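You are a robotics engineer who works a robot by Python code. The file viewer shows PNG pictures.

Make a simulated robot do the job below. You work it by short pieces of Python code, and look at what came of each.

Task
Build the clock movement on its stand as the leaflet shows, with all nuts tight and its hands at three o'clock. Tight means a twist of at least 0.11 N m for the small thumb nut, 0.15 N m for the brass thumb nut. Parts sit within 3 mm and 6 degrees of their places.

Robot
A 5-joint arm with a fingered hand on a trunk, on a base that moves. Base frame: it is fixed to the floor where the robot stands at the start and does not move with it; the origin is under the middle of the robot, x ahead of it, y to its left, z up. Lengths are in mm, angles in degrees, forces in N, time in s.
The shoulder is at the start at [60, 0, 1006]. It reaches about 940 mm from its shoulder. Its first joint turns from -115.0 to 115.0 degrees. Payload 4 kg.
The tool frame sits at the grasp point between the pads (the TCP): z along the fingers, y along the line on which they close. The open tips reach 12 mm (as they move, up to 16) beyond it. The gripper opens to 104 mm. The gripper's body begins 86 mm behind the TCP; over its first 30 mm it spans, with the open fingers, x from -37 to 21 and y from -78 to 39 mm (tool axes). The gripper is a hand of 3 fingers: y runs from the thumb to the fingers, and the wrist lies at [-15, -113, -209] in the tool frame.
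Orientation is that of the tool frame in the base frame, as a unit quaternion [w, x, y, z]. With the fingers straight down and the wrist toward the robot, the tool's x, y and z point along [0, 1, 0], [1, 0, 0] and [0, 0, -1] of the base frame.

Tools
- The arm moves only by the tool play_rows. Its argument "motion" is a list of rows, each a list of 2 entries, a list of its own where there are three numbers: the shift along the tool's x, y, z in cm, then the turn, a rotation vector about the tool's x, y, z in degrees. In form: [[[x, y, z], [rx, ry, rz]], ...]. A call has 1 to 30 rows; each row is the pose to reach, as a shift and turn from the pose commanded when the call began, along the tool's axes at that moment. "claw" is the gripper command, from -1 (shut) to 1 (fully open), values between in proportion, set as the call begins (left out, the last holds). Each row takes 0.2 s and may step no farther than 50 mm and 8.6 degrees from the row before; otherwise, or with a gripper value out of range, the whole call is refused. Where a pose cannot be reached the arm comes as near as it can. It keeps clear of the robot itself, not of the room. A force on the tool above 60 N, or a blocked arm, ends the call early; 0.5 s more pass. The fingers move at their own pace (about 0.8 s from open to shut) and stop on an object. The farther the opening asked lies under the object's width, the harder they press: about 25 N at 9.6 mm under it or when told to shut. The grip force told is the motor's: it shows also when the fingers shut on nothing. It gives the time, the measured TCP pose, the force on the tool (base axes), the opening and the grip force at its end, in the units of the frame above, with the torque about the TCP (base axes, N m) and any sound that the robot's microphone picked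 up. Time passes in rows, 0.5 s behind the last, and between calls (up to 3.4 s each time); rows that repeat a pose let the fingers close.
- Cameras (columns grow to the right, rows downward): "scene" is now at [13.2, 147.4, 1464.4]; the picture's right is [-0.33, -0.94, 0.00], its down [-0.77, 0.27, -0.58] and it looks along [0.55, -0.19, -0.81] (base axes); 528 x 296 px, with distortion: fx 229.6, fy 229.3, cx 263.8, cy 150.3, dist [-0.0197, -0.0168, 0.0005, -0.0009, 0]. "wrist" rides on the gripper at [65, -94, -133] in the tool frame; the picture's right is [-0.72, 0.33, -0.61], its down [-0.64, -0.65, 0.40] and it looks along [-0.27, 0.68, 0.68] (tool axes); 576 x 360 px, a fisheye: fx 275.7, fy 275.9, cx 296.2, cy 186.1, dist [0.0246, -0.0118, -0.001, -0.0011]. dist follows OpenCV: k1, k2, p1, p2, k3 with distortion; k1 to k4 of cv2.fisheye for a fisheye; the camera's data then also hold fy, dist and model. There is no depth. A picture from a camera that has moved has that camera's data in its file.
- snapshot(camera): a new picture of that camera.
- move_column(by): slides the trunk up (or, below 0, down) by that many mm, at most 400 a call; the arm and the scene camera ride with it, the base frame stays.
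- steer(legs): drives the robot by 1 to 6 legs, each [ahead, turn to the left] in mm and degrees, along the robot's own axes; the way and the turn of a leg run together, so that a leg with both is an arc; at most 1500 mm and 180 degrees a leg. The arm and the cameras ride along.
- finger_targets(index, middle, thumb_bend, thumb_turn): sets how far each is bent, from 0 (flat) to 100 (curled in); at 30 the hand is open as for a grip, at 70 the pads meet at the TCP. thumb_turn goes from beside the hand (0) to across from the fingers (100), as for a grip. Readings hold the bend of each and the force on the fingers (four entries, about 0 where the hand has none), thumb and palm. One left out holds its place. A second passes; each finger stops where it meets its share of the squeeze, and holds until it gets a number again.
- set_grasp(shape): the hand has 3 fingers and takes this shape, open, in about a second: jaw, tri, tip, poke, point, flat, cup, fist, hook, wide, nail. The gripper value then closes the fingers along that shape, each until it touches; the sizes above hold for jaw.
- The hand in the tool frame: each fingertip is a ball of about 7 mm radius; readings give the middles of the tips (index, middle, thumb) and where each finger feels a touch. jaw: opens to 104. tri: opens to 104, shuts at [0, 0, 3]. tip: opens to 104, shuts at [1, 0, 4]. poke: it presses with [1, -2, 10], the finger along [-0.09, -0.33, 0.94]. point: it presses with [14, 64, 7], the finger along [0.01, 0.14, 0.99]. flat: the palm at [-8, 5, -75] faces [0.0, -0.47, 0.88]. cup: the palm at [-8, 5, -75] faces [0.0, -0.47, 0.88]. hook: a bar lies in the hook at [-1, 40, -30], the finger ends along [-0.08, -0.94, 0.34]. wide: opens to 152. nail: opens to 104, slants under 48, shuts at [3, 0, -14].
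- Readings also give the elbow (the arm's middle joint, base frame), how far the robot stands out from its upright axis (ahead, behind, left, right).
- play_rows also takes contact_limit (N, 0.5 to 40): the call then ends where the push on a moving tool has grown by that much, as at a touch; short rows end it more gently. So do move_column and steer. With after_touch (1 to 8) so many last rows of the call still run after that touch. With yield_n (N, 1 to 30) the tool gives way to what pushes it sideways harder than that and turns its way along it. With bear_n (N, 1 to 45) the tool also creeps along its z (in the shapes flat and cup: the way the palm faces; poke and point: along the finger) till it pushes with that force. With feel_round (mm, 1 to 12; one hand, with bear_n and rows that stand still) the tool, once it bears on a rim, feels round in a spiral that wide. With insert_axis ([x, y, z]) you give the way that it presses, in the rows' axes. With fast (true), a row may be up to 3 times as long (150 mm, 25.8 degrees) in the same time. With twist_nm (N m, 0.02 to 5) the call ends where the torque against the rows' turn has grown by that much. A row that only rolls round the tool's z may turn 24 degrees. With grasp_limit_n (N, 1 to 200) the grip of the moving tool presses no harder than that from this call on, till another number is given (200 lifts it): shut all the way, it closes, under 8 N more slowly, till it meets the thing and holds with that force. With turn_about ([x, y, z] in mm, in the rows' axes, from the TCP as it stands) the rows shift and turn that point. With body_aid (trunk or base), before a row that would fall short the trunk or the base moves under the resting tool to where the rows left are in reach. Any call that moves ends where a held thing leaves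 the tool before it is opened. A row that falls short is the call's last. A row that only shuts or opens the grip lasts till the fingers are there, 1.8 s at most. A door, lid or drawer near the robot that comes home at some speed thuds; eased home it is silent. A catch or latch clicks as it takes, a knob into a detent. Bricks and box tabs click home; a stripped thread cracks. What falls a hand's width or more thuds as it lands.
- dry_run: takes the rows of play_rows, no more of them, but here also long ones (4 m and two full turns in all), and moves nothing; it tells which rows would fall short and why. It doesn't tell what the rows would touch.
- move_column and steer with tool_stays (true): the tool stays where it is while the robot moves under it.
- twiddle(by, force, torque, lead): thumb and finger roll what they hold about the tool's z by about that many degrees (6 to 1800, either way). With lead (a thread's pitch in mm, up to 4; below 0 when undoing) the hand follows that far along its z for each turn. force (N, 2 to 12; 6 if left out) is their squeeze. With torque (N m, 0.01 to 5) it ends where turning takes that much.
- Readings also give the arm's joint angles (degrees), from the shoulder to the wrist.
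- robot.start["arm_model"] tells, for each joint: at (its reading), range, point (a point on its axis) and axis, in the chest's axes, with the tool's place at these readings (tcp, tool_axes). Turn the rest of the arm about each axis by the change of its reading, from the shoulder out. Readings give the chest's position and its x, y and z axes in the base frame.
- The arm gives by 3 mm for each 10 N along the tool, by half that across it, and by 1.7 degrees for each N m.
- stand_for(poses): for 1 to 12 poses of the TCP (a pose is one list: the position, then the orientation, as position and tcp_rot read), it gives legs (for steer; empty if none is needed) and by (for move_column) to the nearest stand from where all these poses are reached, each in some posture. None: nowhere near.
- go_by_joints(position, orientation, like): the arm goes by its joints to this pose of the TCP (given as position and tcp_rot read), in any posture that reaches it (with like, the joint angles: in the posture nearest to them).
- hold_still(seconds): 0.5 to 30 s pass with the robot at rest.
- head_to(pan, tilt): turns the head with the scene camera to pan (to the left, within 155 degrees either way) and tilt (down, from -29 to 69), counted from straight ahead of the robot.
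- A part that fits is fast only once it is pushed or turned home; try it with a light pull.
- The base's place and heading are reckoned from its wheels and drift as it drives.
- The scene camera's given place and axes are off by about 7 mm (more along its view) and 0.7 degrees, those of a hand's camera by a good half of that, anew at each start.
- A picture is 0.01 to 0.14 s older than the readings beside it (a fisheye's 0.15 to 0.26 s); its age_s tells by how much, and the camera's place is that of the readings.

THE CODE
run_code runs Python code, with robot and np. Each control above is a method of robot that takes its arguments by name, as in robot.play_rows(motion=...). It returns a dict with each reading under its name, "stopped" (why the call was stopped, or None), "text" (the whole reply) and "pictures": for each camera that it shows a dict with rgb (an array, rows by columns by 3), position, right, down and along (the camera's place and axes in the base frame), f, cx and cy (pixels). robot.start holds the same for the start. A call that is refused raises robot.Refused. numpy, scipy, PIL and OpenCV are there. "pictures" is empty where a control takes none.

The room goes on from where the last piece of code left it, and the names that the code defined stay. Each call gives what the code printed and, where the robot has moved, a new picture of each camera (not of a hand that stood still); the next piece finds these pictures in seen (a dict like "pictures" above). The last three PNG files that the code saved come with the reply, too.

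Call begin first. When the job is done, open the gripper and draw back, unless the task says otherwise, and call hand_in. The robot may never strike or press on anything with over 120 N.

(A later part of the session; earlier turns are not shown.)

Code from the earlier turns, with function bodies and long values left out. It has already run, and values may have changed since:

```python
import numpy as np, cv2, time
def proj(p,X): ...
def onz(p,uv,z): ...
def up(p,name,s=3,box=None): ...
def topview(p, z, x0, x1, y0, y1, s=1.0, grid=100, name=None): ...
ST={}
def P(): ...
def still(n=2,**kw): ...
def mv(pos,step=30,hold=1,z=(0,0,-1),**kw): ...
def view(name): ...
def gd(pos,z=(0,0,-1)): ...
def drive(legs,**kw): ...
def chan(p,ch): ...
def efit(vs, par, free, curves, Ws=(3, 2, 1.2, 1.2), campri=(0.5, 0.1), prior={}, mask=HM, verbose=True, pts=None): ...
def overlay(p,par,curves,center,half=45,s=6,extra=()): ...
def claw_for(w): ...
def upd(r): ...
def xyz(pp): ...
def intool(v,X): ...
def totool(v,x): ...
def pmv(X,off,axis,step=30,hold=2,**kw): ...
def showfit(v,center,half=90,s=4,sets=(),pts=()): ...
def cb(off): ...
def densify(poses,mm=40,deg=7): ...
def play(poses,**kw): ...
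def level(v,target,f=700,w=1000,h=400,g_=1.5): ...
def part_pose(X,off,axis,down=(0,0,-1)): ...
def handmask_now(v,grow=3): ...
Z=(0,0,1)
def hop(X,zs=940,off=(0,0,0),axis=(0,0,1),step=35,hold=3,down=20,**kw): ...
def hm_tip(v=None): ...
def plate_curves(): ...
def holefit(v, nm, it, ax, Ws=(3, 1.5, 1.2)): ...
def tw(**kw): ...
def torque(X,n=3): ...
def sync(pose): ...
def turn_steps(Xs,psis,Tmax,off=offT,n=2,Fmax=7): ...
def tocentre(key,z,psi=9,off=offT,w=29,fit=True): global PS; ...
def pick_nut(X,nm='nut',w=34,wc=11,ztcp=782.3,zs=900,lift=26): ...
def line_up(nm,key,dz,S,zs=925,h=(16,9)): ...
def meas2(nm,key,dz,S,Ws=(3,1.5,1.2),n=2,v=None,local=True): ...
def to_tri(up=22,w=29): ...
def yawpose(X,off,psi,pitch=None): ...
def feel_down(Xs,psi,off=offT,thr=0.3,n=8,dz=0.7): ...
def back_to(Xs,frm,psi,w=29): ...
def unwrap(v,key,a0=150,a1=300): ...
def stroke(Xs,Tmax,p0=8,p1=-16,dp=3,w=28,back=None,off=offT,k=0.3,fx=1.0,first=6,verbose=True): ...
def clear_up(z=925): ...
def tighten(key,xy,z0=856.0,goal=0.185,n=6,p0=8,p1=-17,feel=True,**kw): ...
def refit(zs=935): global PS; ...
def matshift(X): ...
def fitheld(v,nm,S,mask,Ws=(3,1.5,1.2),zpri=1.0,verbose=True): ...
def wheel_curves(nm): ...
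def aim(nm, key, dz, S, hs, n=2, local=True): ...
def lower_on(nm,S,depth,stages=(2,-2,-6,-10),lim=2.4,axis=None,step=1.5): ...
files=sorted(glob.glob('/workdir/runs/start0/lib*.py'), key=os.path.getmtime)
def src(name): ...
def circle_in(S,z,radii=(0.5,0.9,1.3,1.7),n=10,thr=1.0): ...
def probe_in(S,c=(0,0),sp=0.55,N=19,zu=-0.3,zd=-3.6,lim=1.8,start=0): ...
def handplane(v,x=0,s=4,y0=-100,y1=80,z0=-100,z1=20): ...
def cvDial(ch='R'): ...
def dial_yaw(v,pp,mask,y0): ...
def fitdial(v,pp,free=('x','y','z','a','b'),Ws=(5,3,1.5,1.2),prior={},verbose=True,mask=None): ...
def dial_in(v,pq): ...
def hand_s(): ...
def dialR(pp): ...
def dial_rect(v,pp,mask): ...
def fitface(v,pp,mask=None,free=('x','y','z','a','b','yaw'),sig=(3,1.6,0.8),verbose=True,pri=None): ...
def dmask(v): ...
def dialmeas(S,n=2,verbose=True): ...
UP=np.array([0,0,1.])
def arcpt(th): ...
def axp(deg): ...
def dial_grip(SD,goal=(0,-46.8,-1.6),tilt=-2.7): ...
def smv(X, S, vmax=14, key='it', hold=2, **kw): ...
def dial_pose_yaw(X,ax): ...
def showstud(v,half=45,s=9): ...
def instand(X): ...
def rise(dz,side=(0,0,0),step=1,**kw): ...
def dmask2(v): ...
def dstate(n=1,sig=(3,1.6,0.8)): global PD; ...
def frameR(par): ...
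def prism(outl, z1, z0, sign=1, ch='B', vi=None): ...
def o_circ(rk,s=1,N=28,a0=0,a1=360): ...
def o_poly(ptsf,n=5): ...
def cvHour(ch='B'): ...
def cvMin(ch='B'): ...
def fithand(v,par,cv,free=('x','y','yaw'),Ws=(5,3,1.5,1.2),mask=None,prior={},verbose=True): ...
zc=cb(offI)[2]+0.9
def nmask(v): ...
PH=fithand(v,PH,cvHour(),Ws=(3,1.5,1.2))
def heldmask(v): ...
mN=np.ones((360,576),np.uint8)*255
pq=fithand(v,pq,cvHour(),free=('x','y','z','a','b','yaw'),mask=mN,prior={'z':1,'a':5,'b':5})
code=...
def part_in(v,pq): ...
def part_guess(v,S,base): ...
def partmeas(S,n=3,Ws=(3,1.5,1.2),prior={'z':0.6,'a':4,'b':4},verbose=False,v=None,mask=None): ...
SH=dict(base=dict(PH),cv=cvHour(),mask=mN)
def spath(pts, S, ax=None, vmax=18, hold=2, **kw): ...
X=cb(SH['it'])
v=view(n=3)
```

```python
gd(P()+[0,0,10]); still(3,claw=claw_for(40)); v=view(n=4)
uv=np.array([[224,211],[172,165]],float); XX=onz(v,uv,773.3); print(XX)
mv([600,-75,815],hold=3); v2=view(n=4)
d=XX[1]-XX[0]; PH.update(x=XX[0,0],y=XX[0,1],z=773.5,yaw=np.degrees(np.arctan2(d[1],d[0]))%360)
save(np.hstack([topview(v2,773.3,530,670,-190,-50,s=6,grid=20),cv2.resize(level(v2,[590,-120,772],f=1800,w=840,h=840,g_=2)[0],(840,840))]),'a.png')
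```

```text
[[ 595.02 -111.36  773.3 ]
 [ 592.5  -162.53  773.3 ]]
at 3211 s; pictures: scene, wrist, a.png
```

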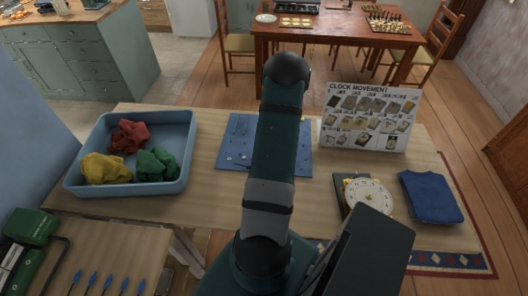

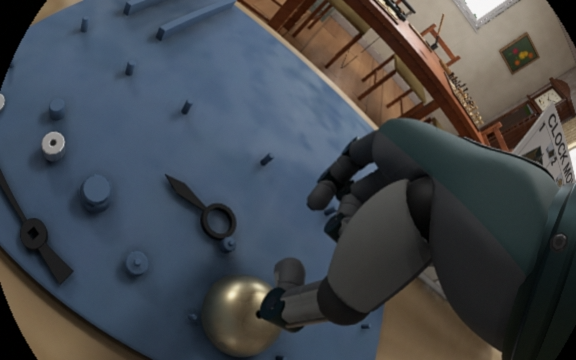

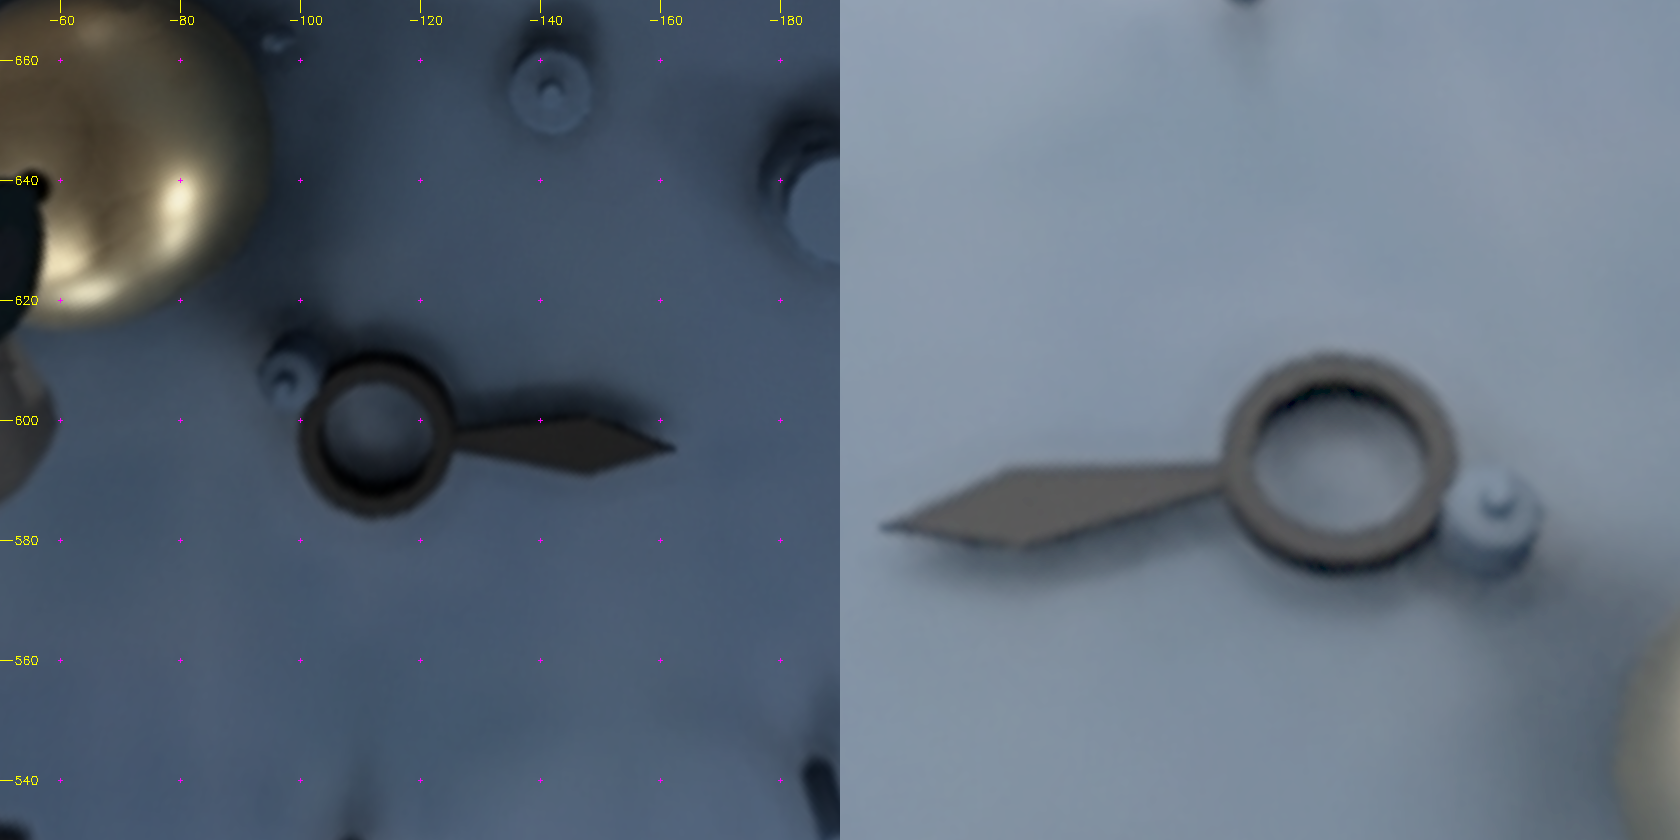

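```python
PH.update(x=597.3,y=-112.3,yaw=267); PH=fithand(v2,PH,cvHour())
mv(P()+[0,0,25],hold=0); upd(robot.set_grasp(shape='point')); still(6); offI=np.array(ST['fingertips'][0]); print(offI)
XR=xyz(PH); hop(XR+[0,0,22],zs=830,off=offI,hold=2,contact_limit=3); 
r=pmv([XR[0],XR[1],zc],offI,Z,step=2,hold=2,contact_limit=2.5); hand_s()
def drag(pts,z,step=4):
    for p in pts:
        r=pmv([p[0],p[1],z],offI,Z,step=step,hold=0,contact_limit=3)
        if r['stopped']: hand_s(); return False
    return True
print(drag([(570,-130),(520,-140),(470,-142),(442,-158),(432,-185),(436,-210),(444,-235)],zc)); still(2); hand_s()
pmv([443.3,-232.5,zc],offI,Z,hold=1); pmv([443.3,-232.5,zc+35],offI,Z,step=5,hold=0)
upd(robot.set_grasp(shape='nail')); still(4,claw=claw_for(38))
mv([445,-185,815],step=15,hold=3); v=view(n=3); save(topview(v,773,370,530,-290,-130,s=5,grid=20),'a.png')
```

```text
x=596.92±0.08 y=-112.63±0.09 yaw=267.49±0.21 | n 62 med 0.09
[12.5 61.7 -0.8]
  w 95.7 gf 0.0 [0.0, 0.0, 0.1] [[12.5, 61.7, -0.8], [-10.3, -6.4, -56.6], [16.1, 30.4, -27.6]] None [0.29, -0.4, 0.22]
True
  w 96.1 gf 0.1 [0.3, 0.1, 0.1] [[14.4, 63.1, -0.5], [-10.3, -6.4, -56.6], [16.1, 30.4, -27.6]] [[14.2, 62.8, 5.7], None, None] [-0.13, 0.07, 0.24]
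at 3246 s; pictures: scene, wrist, a.png
```

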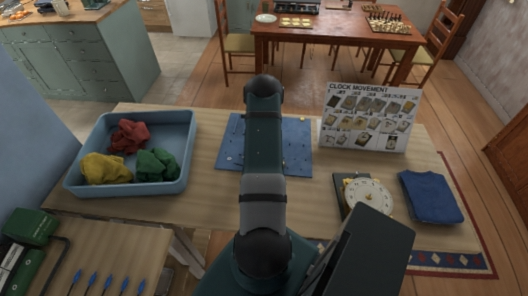

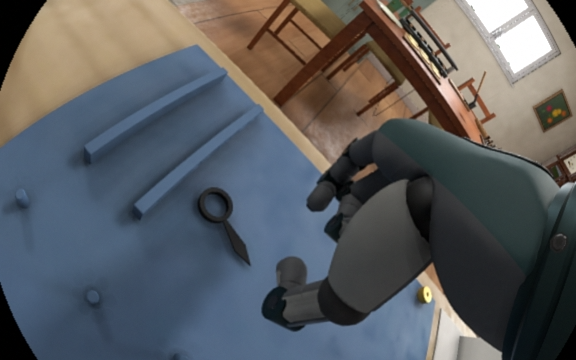

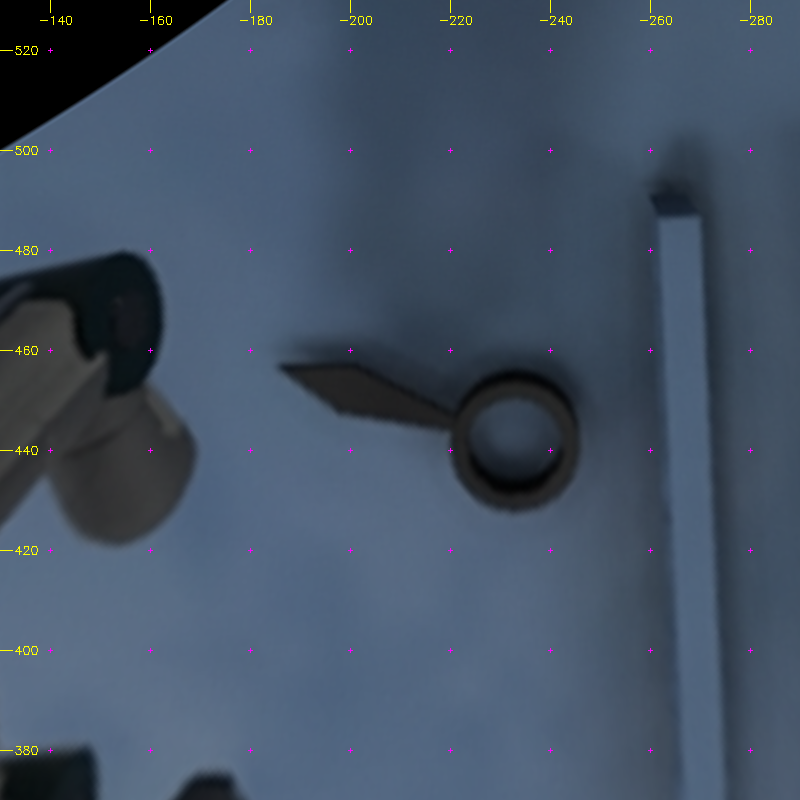

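```python
PH.update(x=441.8,y=-232.7,yaw=72.7); PH=fithand(v,PH,cvHour())
pp,_,_,_=efit([v2,v],PH,['t0','t1'],[cvHour()[2]],Ws=(1.2,),mask=handmask_now(v,2)) if False else (None,)*4
still(4,claw=claw_for(26)); hand_s(); tp=np.array(ST['fingertips'])
XA=xyz(PH)+26*frameR(PH)[:,0]; offN=np.array([2.6,-0.3,-10.5])
pmv(XA+[0,0,12],offN,axp(-1.0),step=8,hold=3); v=view(n=3); PH=fithand(v,PH,cvHour(),mask=mN); XA=xyz(PH)+26*frameR(PH)[:,0]; d=XA-totool(v,offN); print(d)
X=cb(offN)+[d[0],d[1],0]; pmv([X[0],X[1],777],offN,axp(-1),step=3,hold=1,contact_limit=3)
r=pmv([X[0],X[1],770],offN,axp(-1),step=0.6,hold=2,contact_limit=2.5); still(3,bear_n=3); hand_s(); print(P())
v=view(n=3); im1=overlay(v,PH,cvHour(),XA,70,6)
r=still(10,claw=-1,grasp_limit_n=5,bear_n=3); hand_s(); print(r['stopped'],P())
v=view(n=3); save(np.hstack([im1,overlay(v,PH,cvHour(),XA,70,6)]),'a.png')
```

```text
x=441.12±0.09 y=-232.94±0.09 yaw=72.23±0.22 | n 66 med 0.09
  w 26.9 gf 0.0 [0.0, 0.0, 0.0] [[1.9, 20.2, -14.6], [-9.5, -3.7, -46.4], [1.4, -20.5, -15.1]] None [-0.13, 0.13, -0.07]
x=441.75±0.10 y=-232.94±0.10 yaw=73.09±0.43 | n 49 med 0.16
[  0.2   -0.45 -12.09]
  extra: {'stopped in row 13': "the force on the tool changed by as much as was asked; the commanded pose now lies on the row's line, as far a"}
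  w 26.4 gf 0.1 [2.6, 0.0, 0.2] [[1.9, 20.2, -14.6], [-9.5, -3.7, -46.4], [1.4, -20.5, -15.1]] [[6.5, 16.2, -7.4], None, None] [0.49, 0.31, 2.16]
[ 448.2 -206.5  762.8]
  w 5.3 gf 4.6 [4.0, 0.0, 9.2] [[4.5, 4.8, -13.9], [-9.0, -2.8, -56.2], [3.2, -13.3, -15.9]] [[4.9, 0.2, -9.7], None, [1.1, -11.2, -9.1]] [-0.27, 0.2, 3.25]
None [ 448.1 -206.6  763. ]
at 3257 s; pictures: scene, wrist, a.png
```

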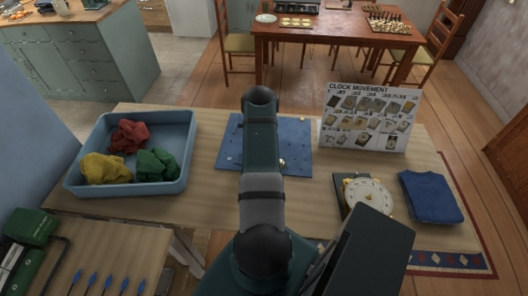

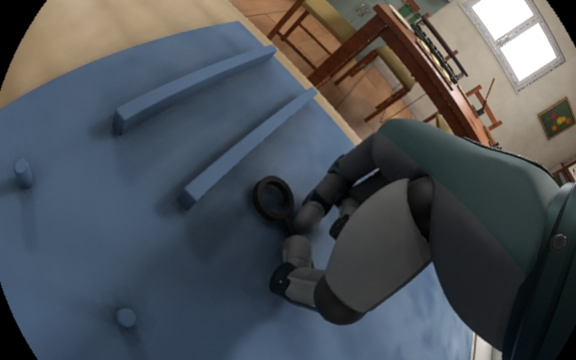

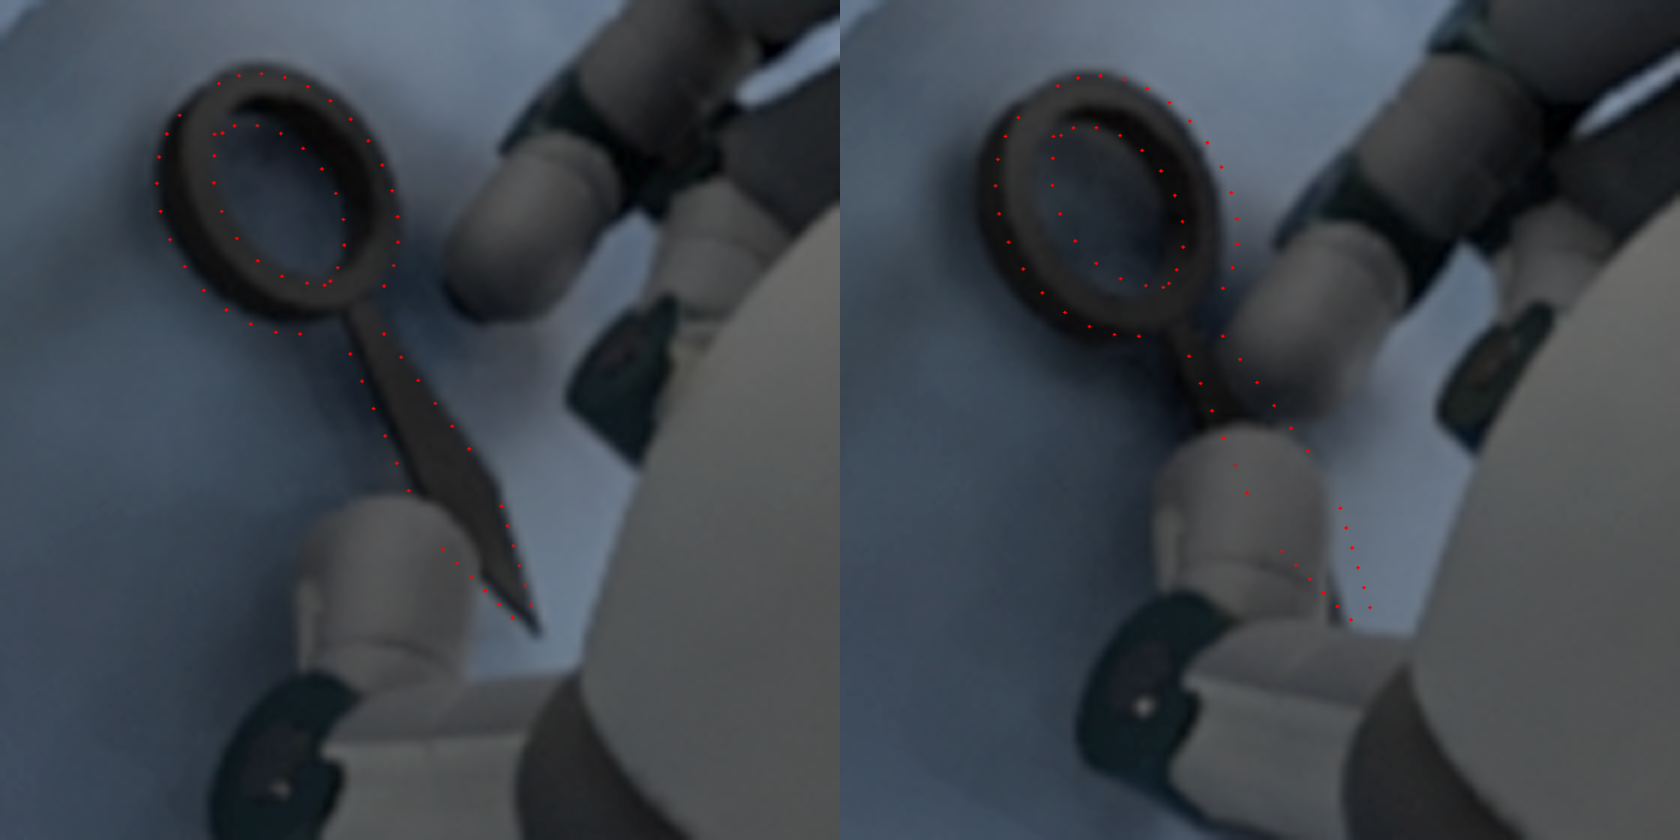

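```python
r=rise(8,step=2); hand_s(); v=view(n=3)
mA=np.ones((360,576),np.uint8)*255
cv2.fillPoly(mA,[np.array([(282,240),(290,232),(296,228),(294,216),(305,195),(330,160),(380,115),(576,100),(576,360),(255,360),(262,285),(277,268)])],0)
pq=dict(PH); pq['z']+=7
pq=fithand(v,pq,cvHour(),free=('x','y','z','a','b','yaw'),mask=mA,prior={'z':3,'a':8,'b':8}); part_in(v,pq)
save(np.hstack([overlay(v,pq,cvHour(),totool(v,[10,0,-10]),70,6),showfit(v,totool(v,[10,0,-10]),70,6)]),'a.png')
```

```text
extra: {'stopped in row 6': 'the held thing left the tool; the commanded pose is now the measured one'}
  w 0.0 gf 5.6 [0.0, 0.0, 0.1] [[4.9, 0.6, -15.5], [-9.0, -2.8, -56.2], [3.0, -9.2, -15.7]] None [-0.01, -0.28, -0.43]
x=438.65±2.48 y=-231.61±1.07 z=780.40±2.98 a=1.45±7.61 b=0.46±7.86 yaw=74.68±29.88 | n 5 med 0.15
  in tool [ 25.26  12.91 -11.26] axis deg [0.17 0.94] pointer -115.5 world yaw 74.7 tilt 1.5 0.5
at 3258 s; pictures: scene, wrist, a.png
```

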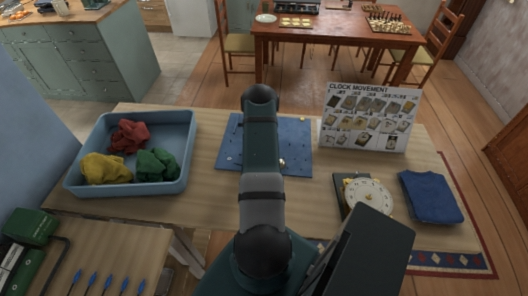

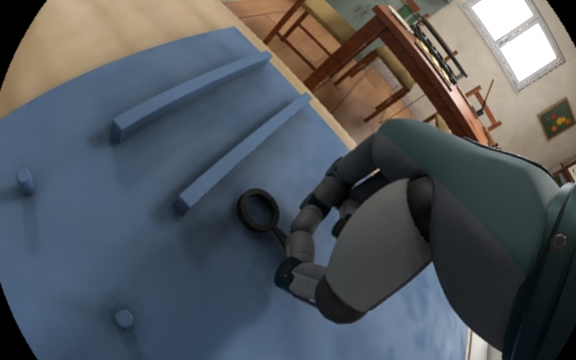

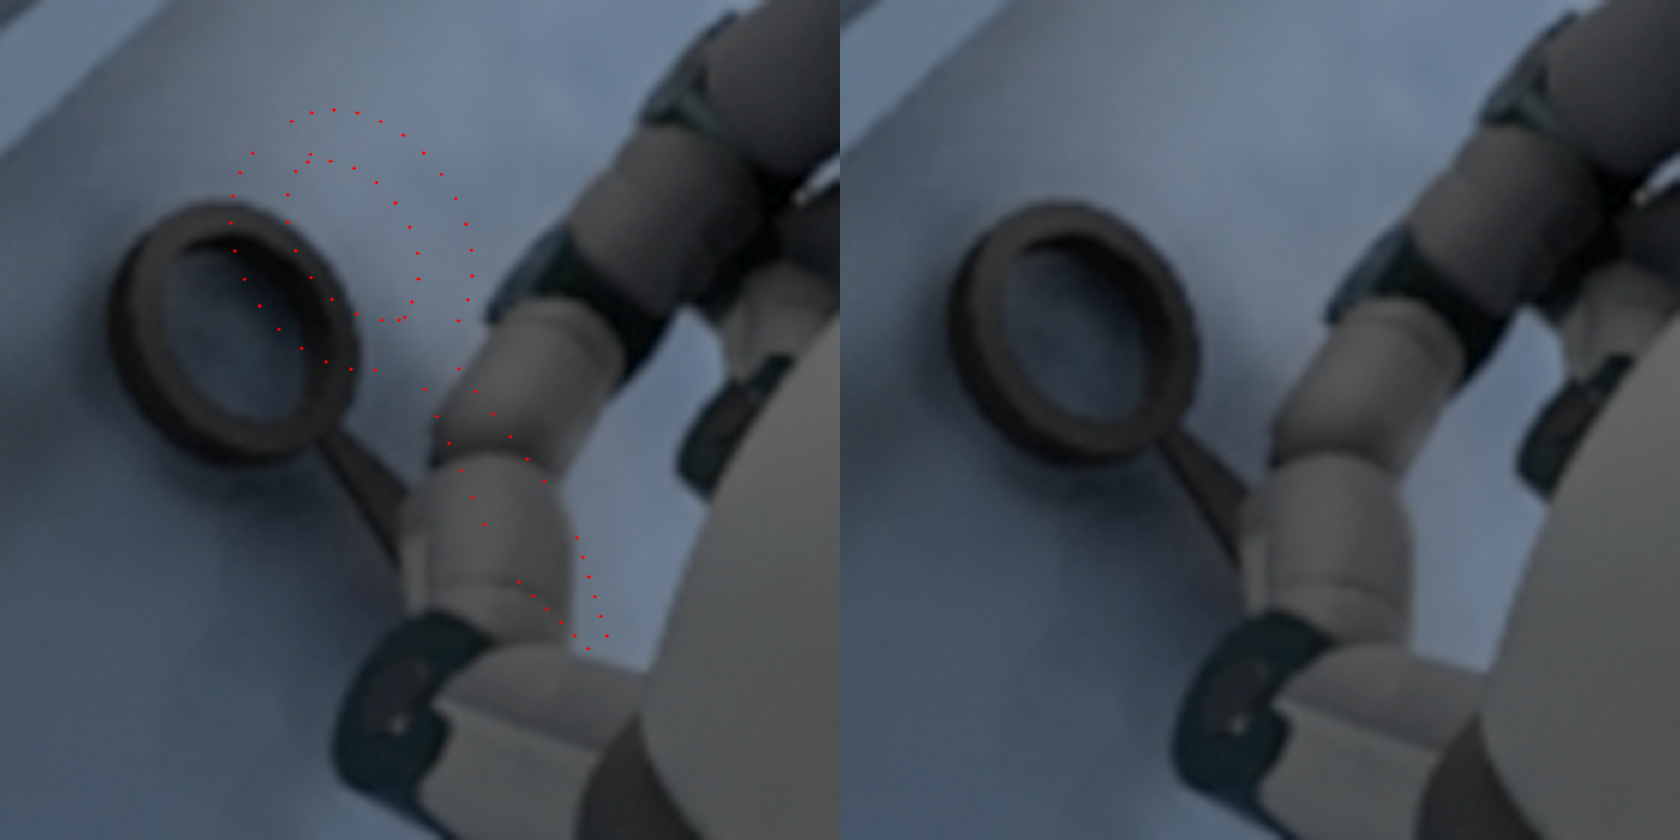

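```python
def nail_pick(par,cv,w,bear=6,lim=5,pitch=-2,at=0.,goal=(2.6,-0.3),mask=None,wc=None):
    if ST.get('cmd_lost'): gd(P()+[0,0,3])
    if cb([2,0,-7])[2]<783: rise(783-cb([2,0,-7])[2],step=5)
    still(5,claw=claw_for(w)); off=np.array([goal[0],goal[1],-10.5]); tgt=lambda p: xyz(p)+at*frameR(p)[:,0]
    pmv(tgt(par)+[0,0,11],off,axp(pitch),step=8,hold=3); v=view(n=3); par=fithand(v,par,cv,mask=mask); d=tgt(par)-totool(v,off)
    X=cb(off)+[d[0],d[1],0]; pmv([X[0],X[1],776],off,axp(pitch),step=3,hold=2,contact_limit=4)
    r=pmv([X[0],X[1],770],off,axp(pitch),step=0.6,hold=1,contact_limit=2.5); still(4,bear_n=bear); hand_s()
    r=still(10,claw=-1 if wc is None else claw_for(wc),grasp_limit_n=lim,bear_n=bear); hand_s(); print('  tcp',P())
    return par
gd(P()+[0,0,10]); still(5,claw=claw_for(37)); v=view(n=3); PH.update(z=773.5,a=0,b=0); PH=fithand(v,PH,cvHour(),Ws=(9,5,3,1.5,1.2))
PH=nail_pick(PH,cvHour(),37,bear=6.5,lim=4,mask=mN)
v=view(n=3); pq=fithand(v,PH,cvHour(),free=('x','y','z','a','b','yaw'),mask=mN,prior={'z':1,'a':5,'b':5}); SH.update(part_in(v,pq)); im1=overlay(v,pq,cvHour(),xyz(pq),60,7)
rise(9,step=2); hand_s(); partmeas(SH,verbose=True)
save(np.hstack([im1,overlay(SH['v'],SH['pq'],cvHour(),xyz(SH['pq']),60,7)]),'a.png')
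```

```text
x=436.16±0.34 y=-237.39±0.91 yaw=66.36±23.65 | n 8 med 0.77
Traceback (most recent call last):
  File "code384", line 11, in <module>
    PH=nail_pick(PH,cvHour(),37,bear=6.5,lim=4,mask=mN)
  File "code384", line 5, in nail_pick
    pmv(tgt(par)+[0,0,11],off,axp(pitch),step=8,hold=3); v=view(n=3); par=fithand(v,par,cv,mask=mask); d=tgt(par)-totool(v,off)
                                                                          ~~~~~~~^^^^^^^^^^^^^^^^^^^^
  File "code371", line 4, in fithand
    pp,_,_,O=efit([v],par,list(free),cv,Ws=Ws,campri=None,mask=handmask_now(v,2) if mask is None else mask,prior=prior,verbose=verbose); return pp
             ~~~~^^^^^^^^^^^^^^^^^^^^^^^^^^^^^^^^^^^^^^^^^^^^^^^^^^^^^^^^^^^^^^^^^^^^^^^^^^^^^^^^^^^^^^^^^^^^^^^^^^^^^^^^^^^^^^^^^^^^^^
ValueError: need at least one array to concatenate
at 3264 s; pictures: scene, wrist
```

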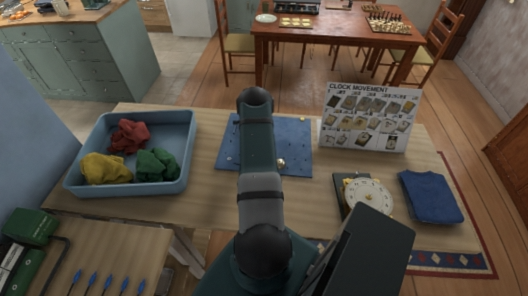

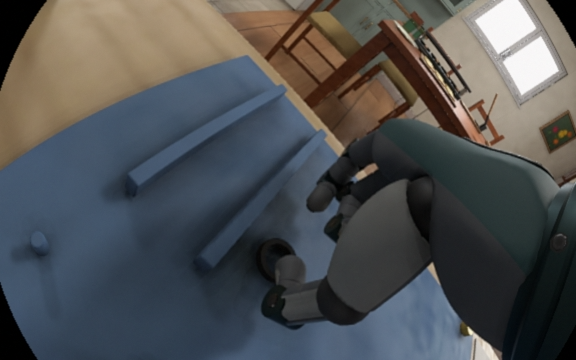

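```python
mv(P()+[0,0,25],hold=0); mv([455,-195,812],step=15,hold=3); v=view(n=3); save(topview(v,773,380,540,-300,-140,s=5,grid=20),'a.png')
def find_part(v,par,cv,mask,R=15,dyaw=20):
    g=chan(v,'B'); best=[]
    from scipy.ndimage import gaussian_filter
    gs=gaussian_filter(g,1.0)
    for dy in np.arange(-dyaw,dyaw+.1,4):
        p=dict(par,yaw=par['yaw']+dy); XX=[c[0](p,v) for c in cv]; X=np.vstack([a for a,b in XX]); N=np.vstack([(b-a)*2 for a,b in XX])
        for dx_ in np.arange(-R,R+.1,1.5):
            for dy_ in np.arange(-R,R+.1,1.5):
                a=proj(v,X+[dx_,dy_,0]+1.2*N); b=proj(v,X+[dx_,dy_,0]-1.2*N); ia=np.clip(a.round().astype(int),0,[575,359]); ib=np.clip(b.round().astype(int),0,[575,359])
                ok=mask[ia[:,1],ia[:,0]]>0; best.append((np.clip(gs[ia[:,1],ia[:,0]]-gs[ib[:,1],ib[:,0]],-25,25)[ok].sum(),dx_,dy_,dy))
    s,dx_,dy_,dy=max(best); return dict(par,x=par['x']+dx_,y=par['y']+dy_,yaw=par['yaw']+dy)
PH.update(x=450,y=-233,yaw=75,z=773.5,a=0,b=0); PH=find_part(v,PH,cvHour(),handmask_now(v,2)); PH=fithand(v,PH,cvHour())
```

```text
x=453.67±0.09 y=-235.01±0.09 yaw=86.15±0.22 | n 65 med 0.10
at 3266 s; pictures: scene, wrist, a.png
```

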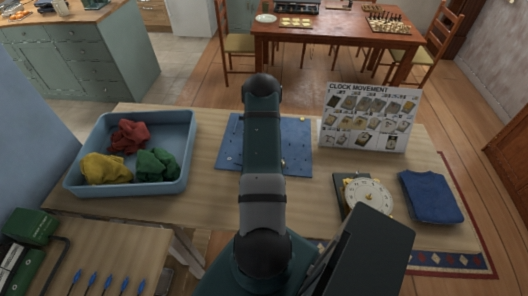

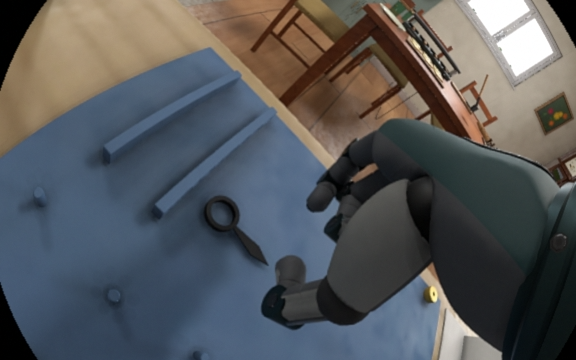

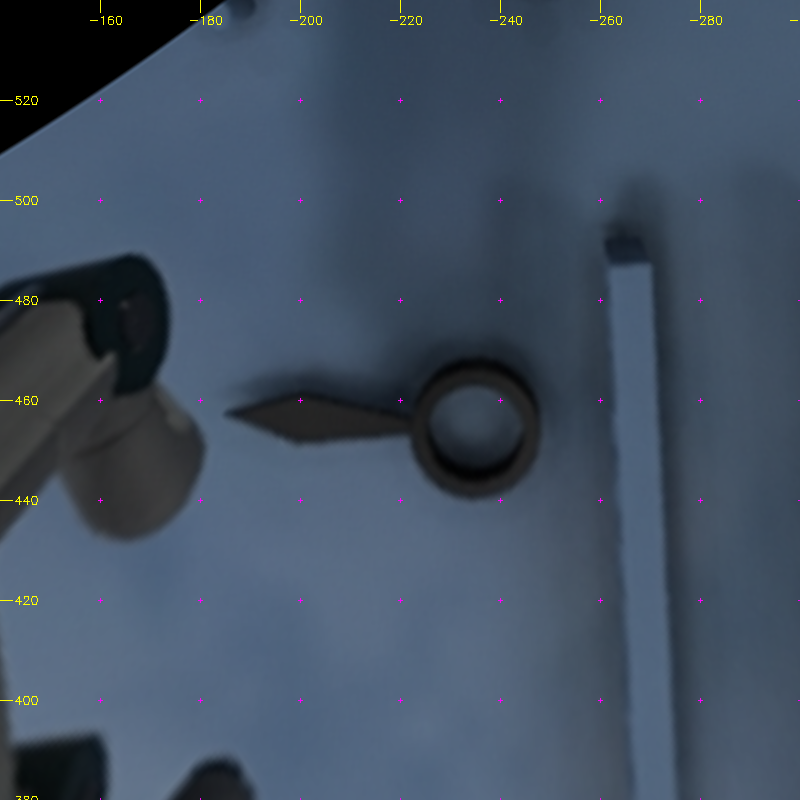

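```python
PH=nail_pick(PH,cvHour(),37,bear=6.5,lim=4,mask=mN)
v=view(n=3); pq=fithand(v,PH,cvHour(),free=('x','y','z','a','b','yaw'),mask=mN,prior={'z':1,'a':5,'b':5}); SH.update(part_in(v,pq)); im1=overlay(v,pq,cvHour(),xyz(pq),60,7)
rise(9,step=2); hand_s(); partmeas(SH,verbose=True)
save(np.hstack([im1,overlay(SH['v'],SH['pq'],cvHour(),xyz(SH['pq']),60,7)]),'a.png')
```

```text
x=452.59±0.13 y=-234.84±0.13 yaw=85.93±17.56 | n 23 med 0.19
  extra: {'stopped in row 9': "the force on the tool changed by as much as was asked; the commanded pose now lies on the row's line, as far a"}
  w 37.5 gf 0.1 [0.5, 0.0, 6.6] [[2.6, 25.4, -13.6], [-9.1, -4.2, -46.4], [1.8, -27.3, -15.9]] [[5.1, 21.4, -5.6], None, [-2.2, -28.3, -7.9]] [0.27, -1.06, 4.58]
  w 20.8 gf 4.5 [6.1, 0.0, 8.4] [[3.4, 12.1, -14.2], [-8.5, -4.1, -54.2], [1.2, -22.6, -16.4]] [[2.7, 7.8, -8.9], None, [1.8, -20.5, -10.4]] [1.02, 0.37, 6.43]
  tcp [ 450.7 -234.2  761.2]
x=457.04±0.97 y=-235.36±0.34 z=773.52±0.99 a=1.14±2.30 b=-0.56±2.85 yaw=93.18±14.16 | n 9 med 0.04
  in tool [  2.5   -5.54 -12.51] axis deg [-0.76 -0.8 ] pointer -99.4 world yaw 93.2 tilt 1.1 -0.6
  w 19.7 gf 4.0 [2.8, 0.1, 3.0] [[3.7, 11.1, -12.8], [-7.4, -2.2, -54.8], [1.7, -23.3, -14.8]] [[0.0, 7.9, -9.2], None, [0.9, -17.9, -8.7]] [0.29, 0.05, -0.43]
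x=458.11±0.86 y=-235.96±0.29 z=781.25±0.59 a=1.48±2.76 b=1.06±1.51 yaw=84.88±5.46 | n 15 med 0.08
  in tool [  3.4   -6.14 -12.45] axis deg [ 0.75 -0.11] pointer -107.7 world yaw 84.9 tilt 1.5 1.1
at 3277 s; pictures: scene, wrist, a.png
```

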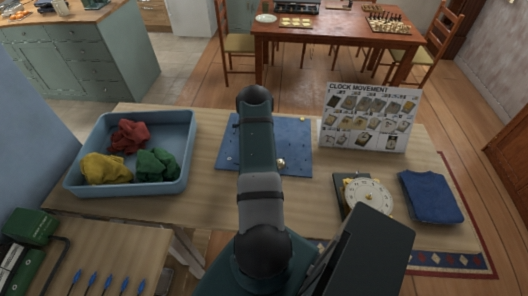

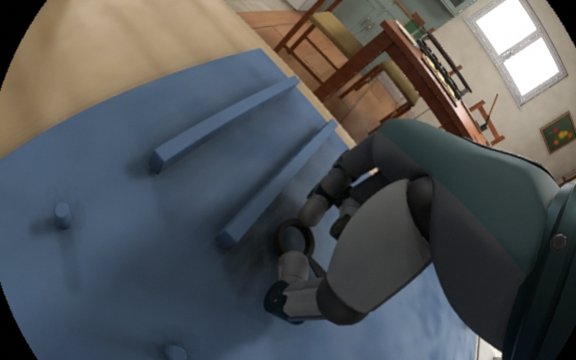

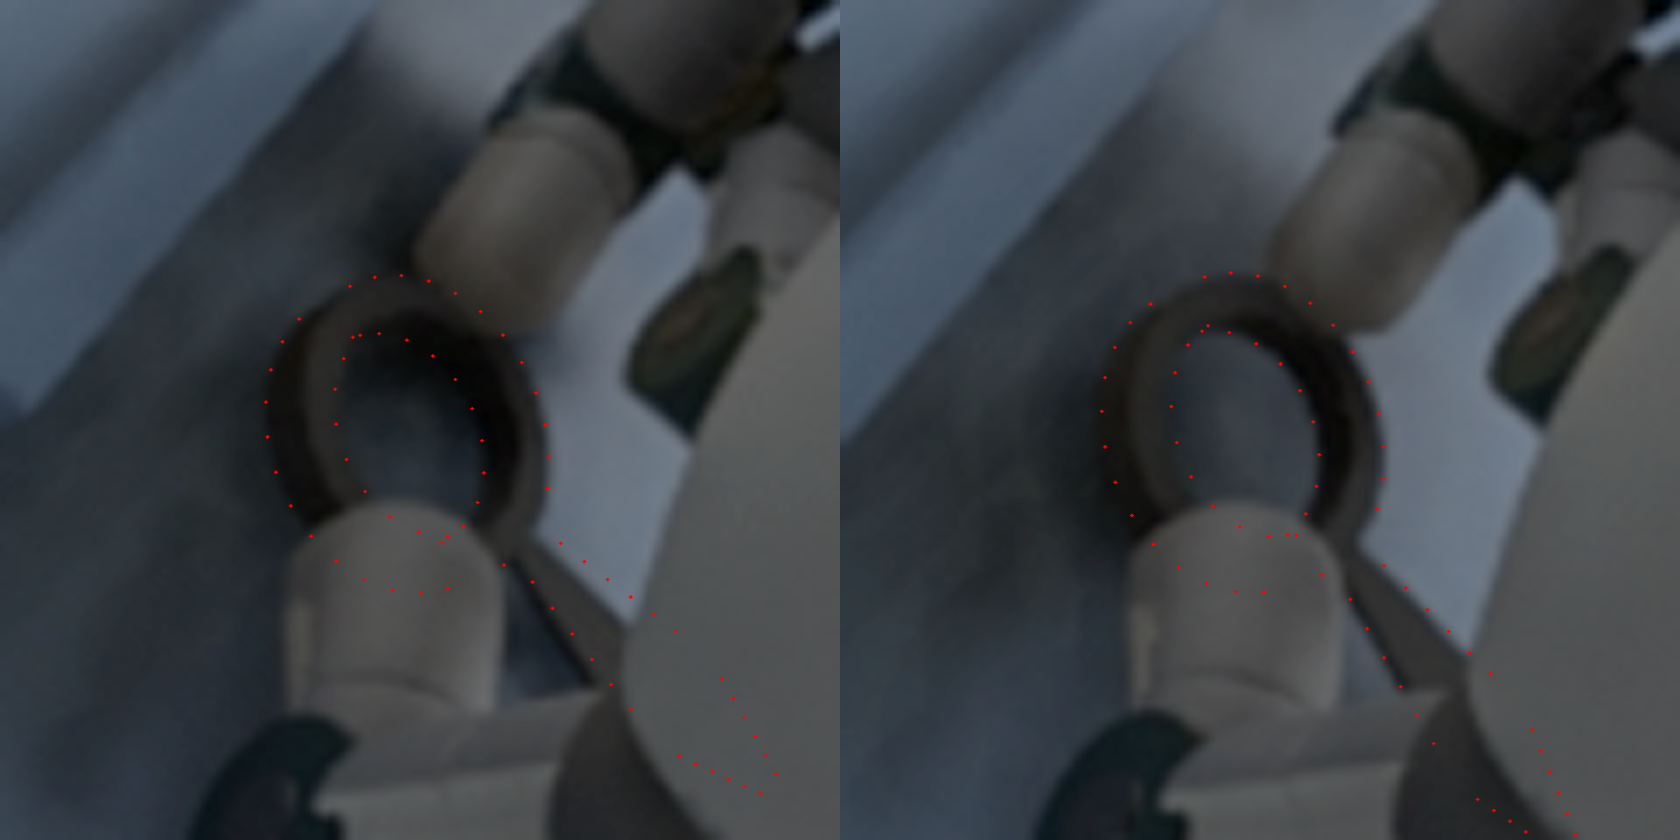

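```python
v0=SH['v']; X=cb(SH['it']); ax0=-(ST['cmd'][1].T@UP); ims=[up(v0,None,7,(255,190,345,290))]
for k in range(2):
    ps=[part_pose(X+d,SH['it'],ax0) for d in ([0,0,6],[0,10,6],[0,25,3],[0,45,3],[15,45,6],[0,45,0],[-15,45,6],[0,30,0],[0,15,6],[0,0,0],[0,0,6],[0,0,0],[0,0,0],[0,0,0])]
    r=play(ps); hand_s(); 
    if r['stopped']: break
    partmeas(SH,verbose=True); ims.append(up(SH['v'],None,7,(255,190,345,290)))
save(gain(np.hstack(ims),1.6),'a.png')
```

```text
w 19.7 gf 4.5 [2.9, 0.0, 2.9] [[3.7, 11.1, -12.8], [-7.4, -2.2, -54.8], [1.7, -23.3, -14.8]] [[-0.8, 6.3, -9.5], None, [1.3, -17.9, -8.5]] [-0.16, 0.18, -0.58]
x=457.18±0.99 y=-235.59±0.40 z=780.84±0.60 a=3.46±3.35 b=4.55±2.56 yaw=75.48±8.28 | n 13 med 0.13
  in tool [  2.78  -6.54 -12.39] axis deg [3.65 2.25] pointer -117.1 world yaw 75.5 tilt 3.5 4.5
  w 19.7 gf 4.0 [2.9, 0.0, 2.8] [[3.7, 11.1, -12.8], [-7.4, -2.2, -54.8], [1.7, -23.3, -14.8]] [[-0.2, 6.5, -8.9], None, [1.2, -18.0, -9.5]] [0.16, 0.36, -0.2]
x=458.48±0.60 y=-237.20±0.26 z=781.07±0.58 a=4.90±1.42 b=1.69±1.48 yaw=71.32±7.44 | n 20 med 0.13
  in tool [  3.63  -6.76 -12.39] axis deg [0.64 3.14] pointer -121.2 world yaw 71.3 tilt 4.9 1.7
at 3283 s; pictures: scene, wrist, a.png
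```

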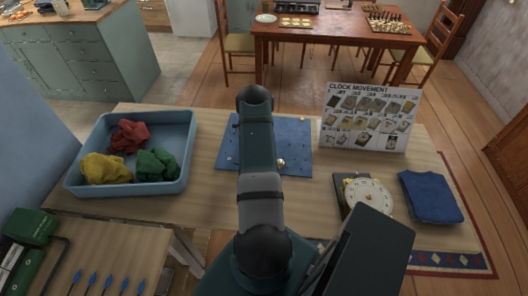

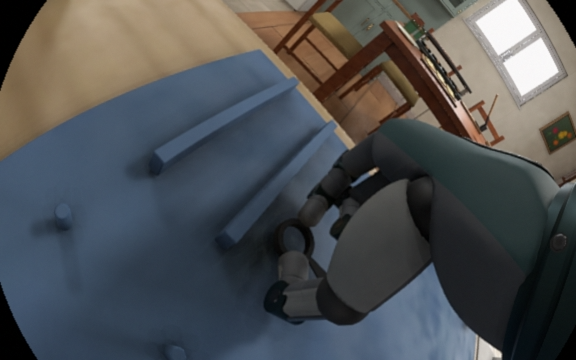

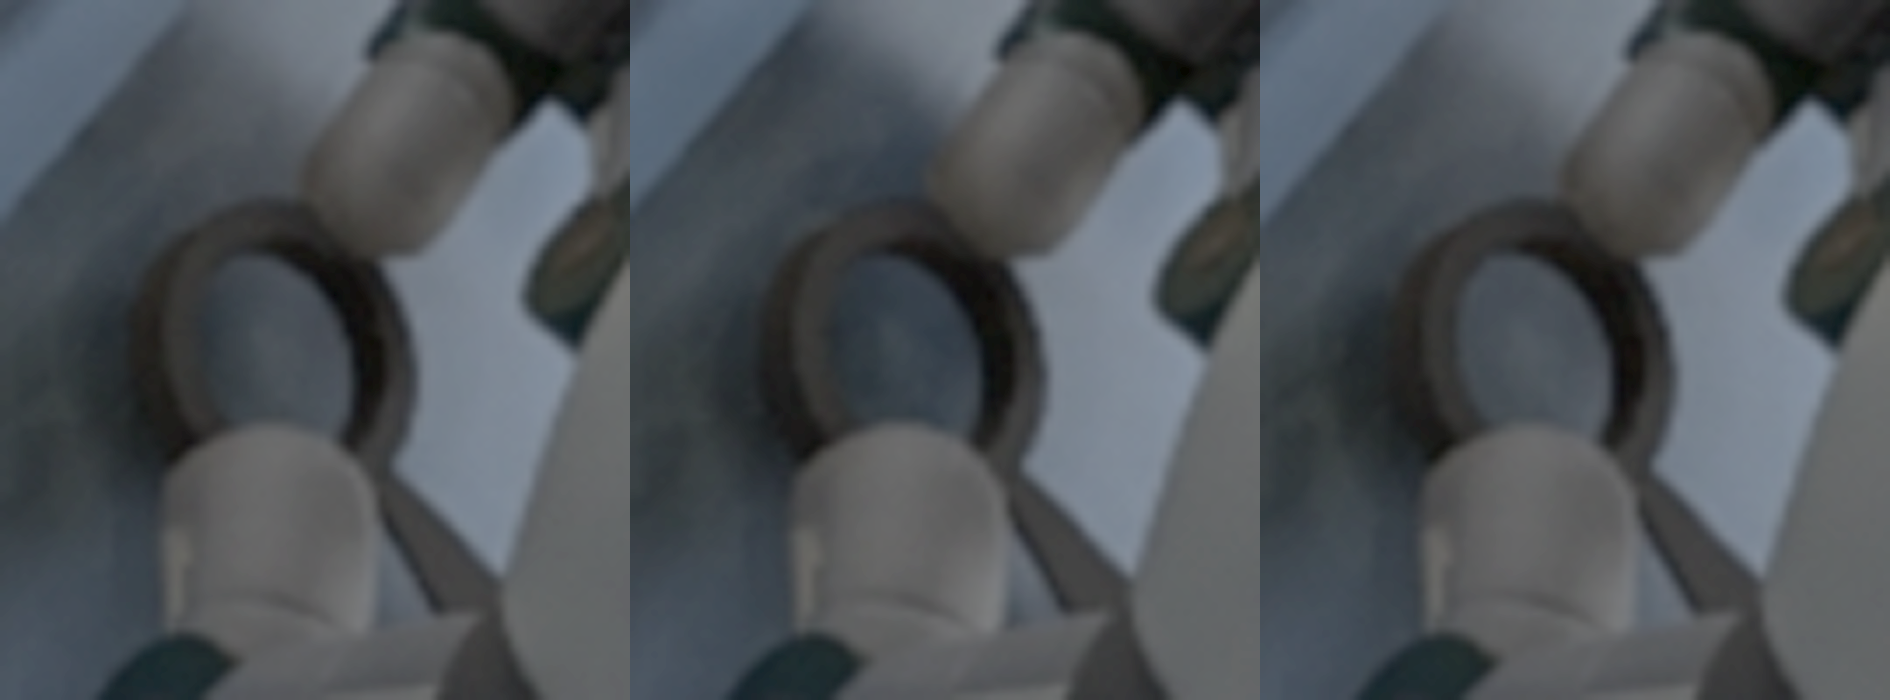

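```python
SH['d']=np.array([np.sin(np.radians(-107.7)),np.cos(np.radians(-107.7)),0]); SH['ax']=axp(0.); SH['it']=np.array([3.3,-6.3,-12.4])
X=cb(SH['it']); r=spath([[X[0],X[1]+5,800],[500,-120,800],[570,0,800],[690,85,802]],SH,ax=Z,vmax=20,hold=3); hand_s()
if not r['stopped']:
    partmeas(SH,verbose=True); im1=overlay(SH['v'],SH['pq'],cvHour(),xyz(SH['pq']),50,8)
    r=spath([[700,100,860],[725,140,918],[795,262,918]],SH,ax=Z,vmax=18,hold=3); hand_s()
    v=view(n=3); save(np.hstack([im1,topview(v,868,700,900,150,380,s=4,grid=50)]),'a.png')
```

```text
w 19.1 gf 3.8 [4.0, 0.1, 4.0] [[3.7, 11.1, -12.8], [-7.4, -2.2, -54.8], [1.8, -23.1, -15.5]] [[0.4, 7.0, -7.7], None, [0.3, -17.1, -7.9]] [-0.19, 0.45, 0.15]
x=690.00±0.35 y=83.78±0.44 z=799.96±0.59 a=2.79±1.44 b=-2.44±1.29 yaw=40.93±4.38 | n 29 med 0.12
  in tool [  3.97  -6.42 -12.32] axis deg [-1.25  3.38] pointer -117.3 world yaw 40.9 tilt 2.8 -2.4
  OFF from cmd [-0.56 -0.01 -5.98]
  w 19.1 gf 4.5 [3.8, 0.1, 3.9] [[3.7, 11.1, -12.8], [-7.4, -2.2, -54.8], [1.8, -23.1, -15.5]] [[0.2, 7.3, -8.3], None, [0.4, -17.4, -8.0]] [-0.21, -0.26, 0.08]
at 3294 s; pictures: scene, wrist, a.png
```

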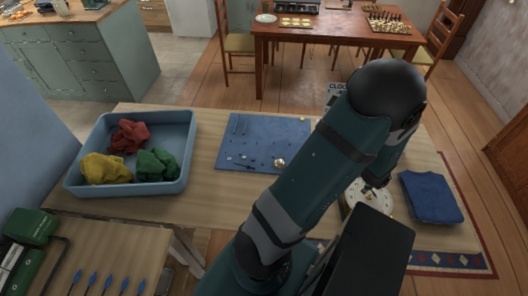

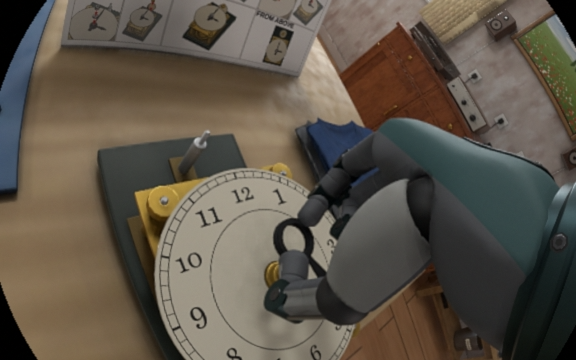

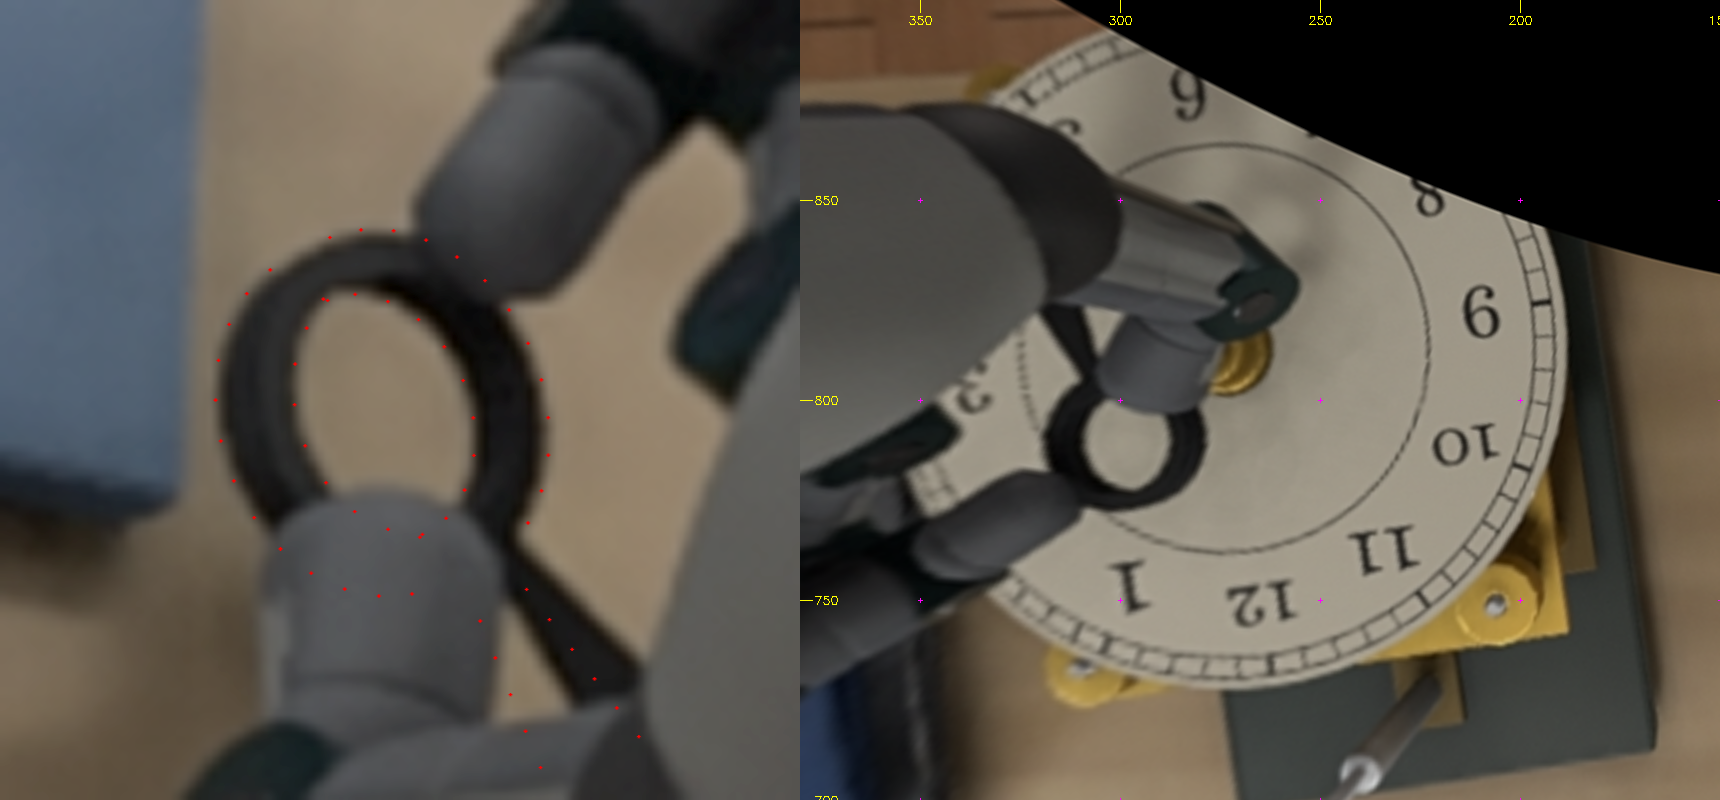

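```python
print(ST['joint angles'],P(),ST['cmd'][0])
r=spath([[770,220,925],[720,130,922],[690,60,860],[660,-60,830],[690,-200,825],[720,-300,825]],SH,ax=Z,vmax=22,hold=2); hand_s(); print(ST['joint angles'])
drive([[0,-42]]); hand_s(); print(P())
```

```text
[111.1, 28.3, 0.0, 129.9, 0.0, -15.2, 0.0] [793.  269.4 899.7] [793.56 269.41 905.68]
  w 18.3 gf 3.6 [4.0, 0.1, 4.0] [[3.7, 11.1, -12.8], [-7.4, -2.2, -54.8], [1.8, -23.1, -15.5]] [[0.2, 7.2, -8.8], None, [2.1, -16.8, -8.3]] [-0.16, -0.36, -0.02]
[36.4, 44.1, 0.0, 126.3, 0.0, -27.6, 0.2]
base [1147.5, -17.1, -157.7] shoulder [1096.87  -37.37 1139.  ]
  w 19.1 gf 4.2 [4.8, 0.0, 4.6] [[3.7, 11.1, -12.8], [-7.4, -2.2, -54.8], [0.9, -22.2, -15.2]] [[0.1, 7.5, -7.6], None, [1.9, -18.3, -7.2]] [0.24, 0.1, -0.45]
[634.2  60.5 808.3]
at 3306 s; pictures: scene, wrist
```

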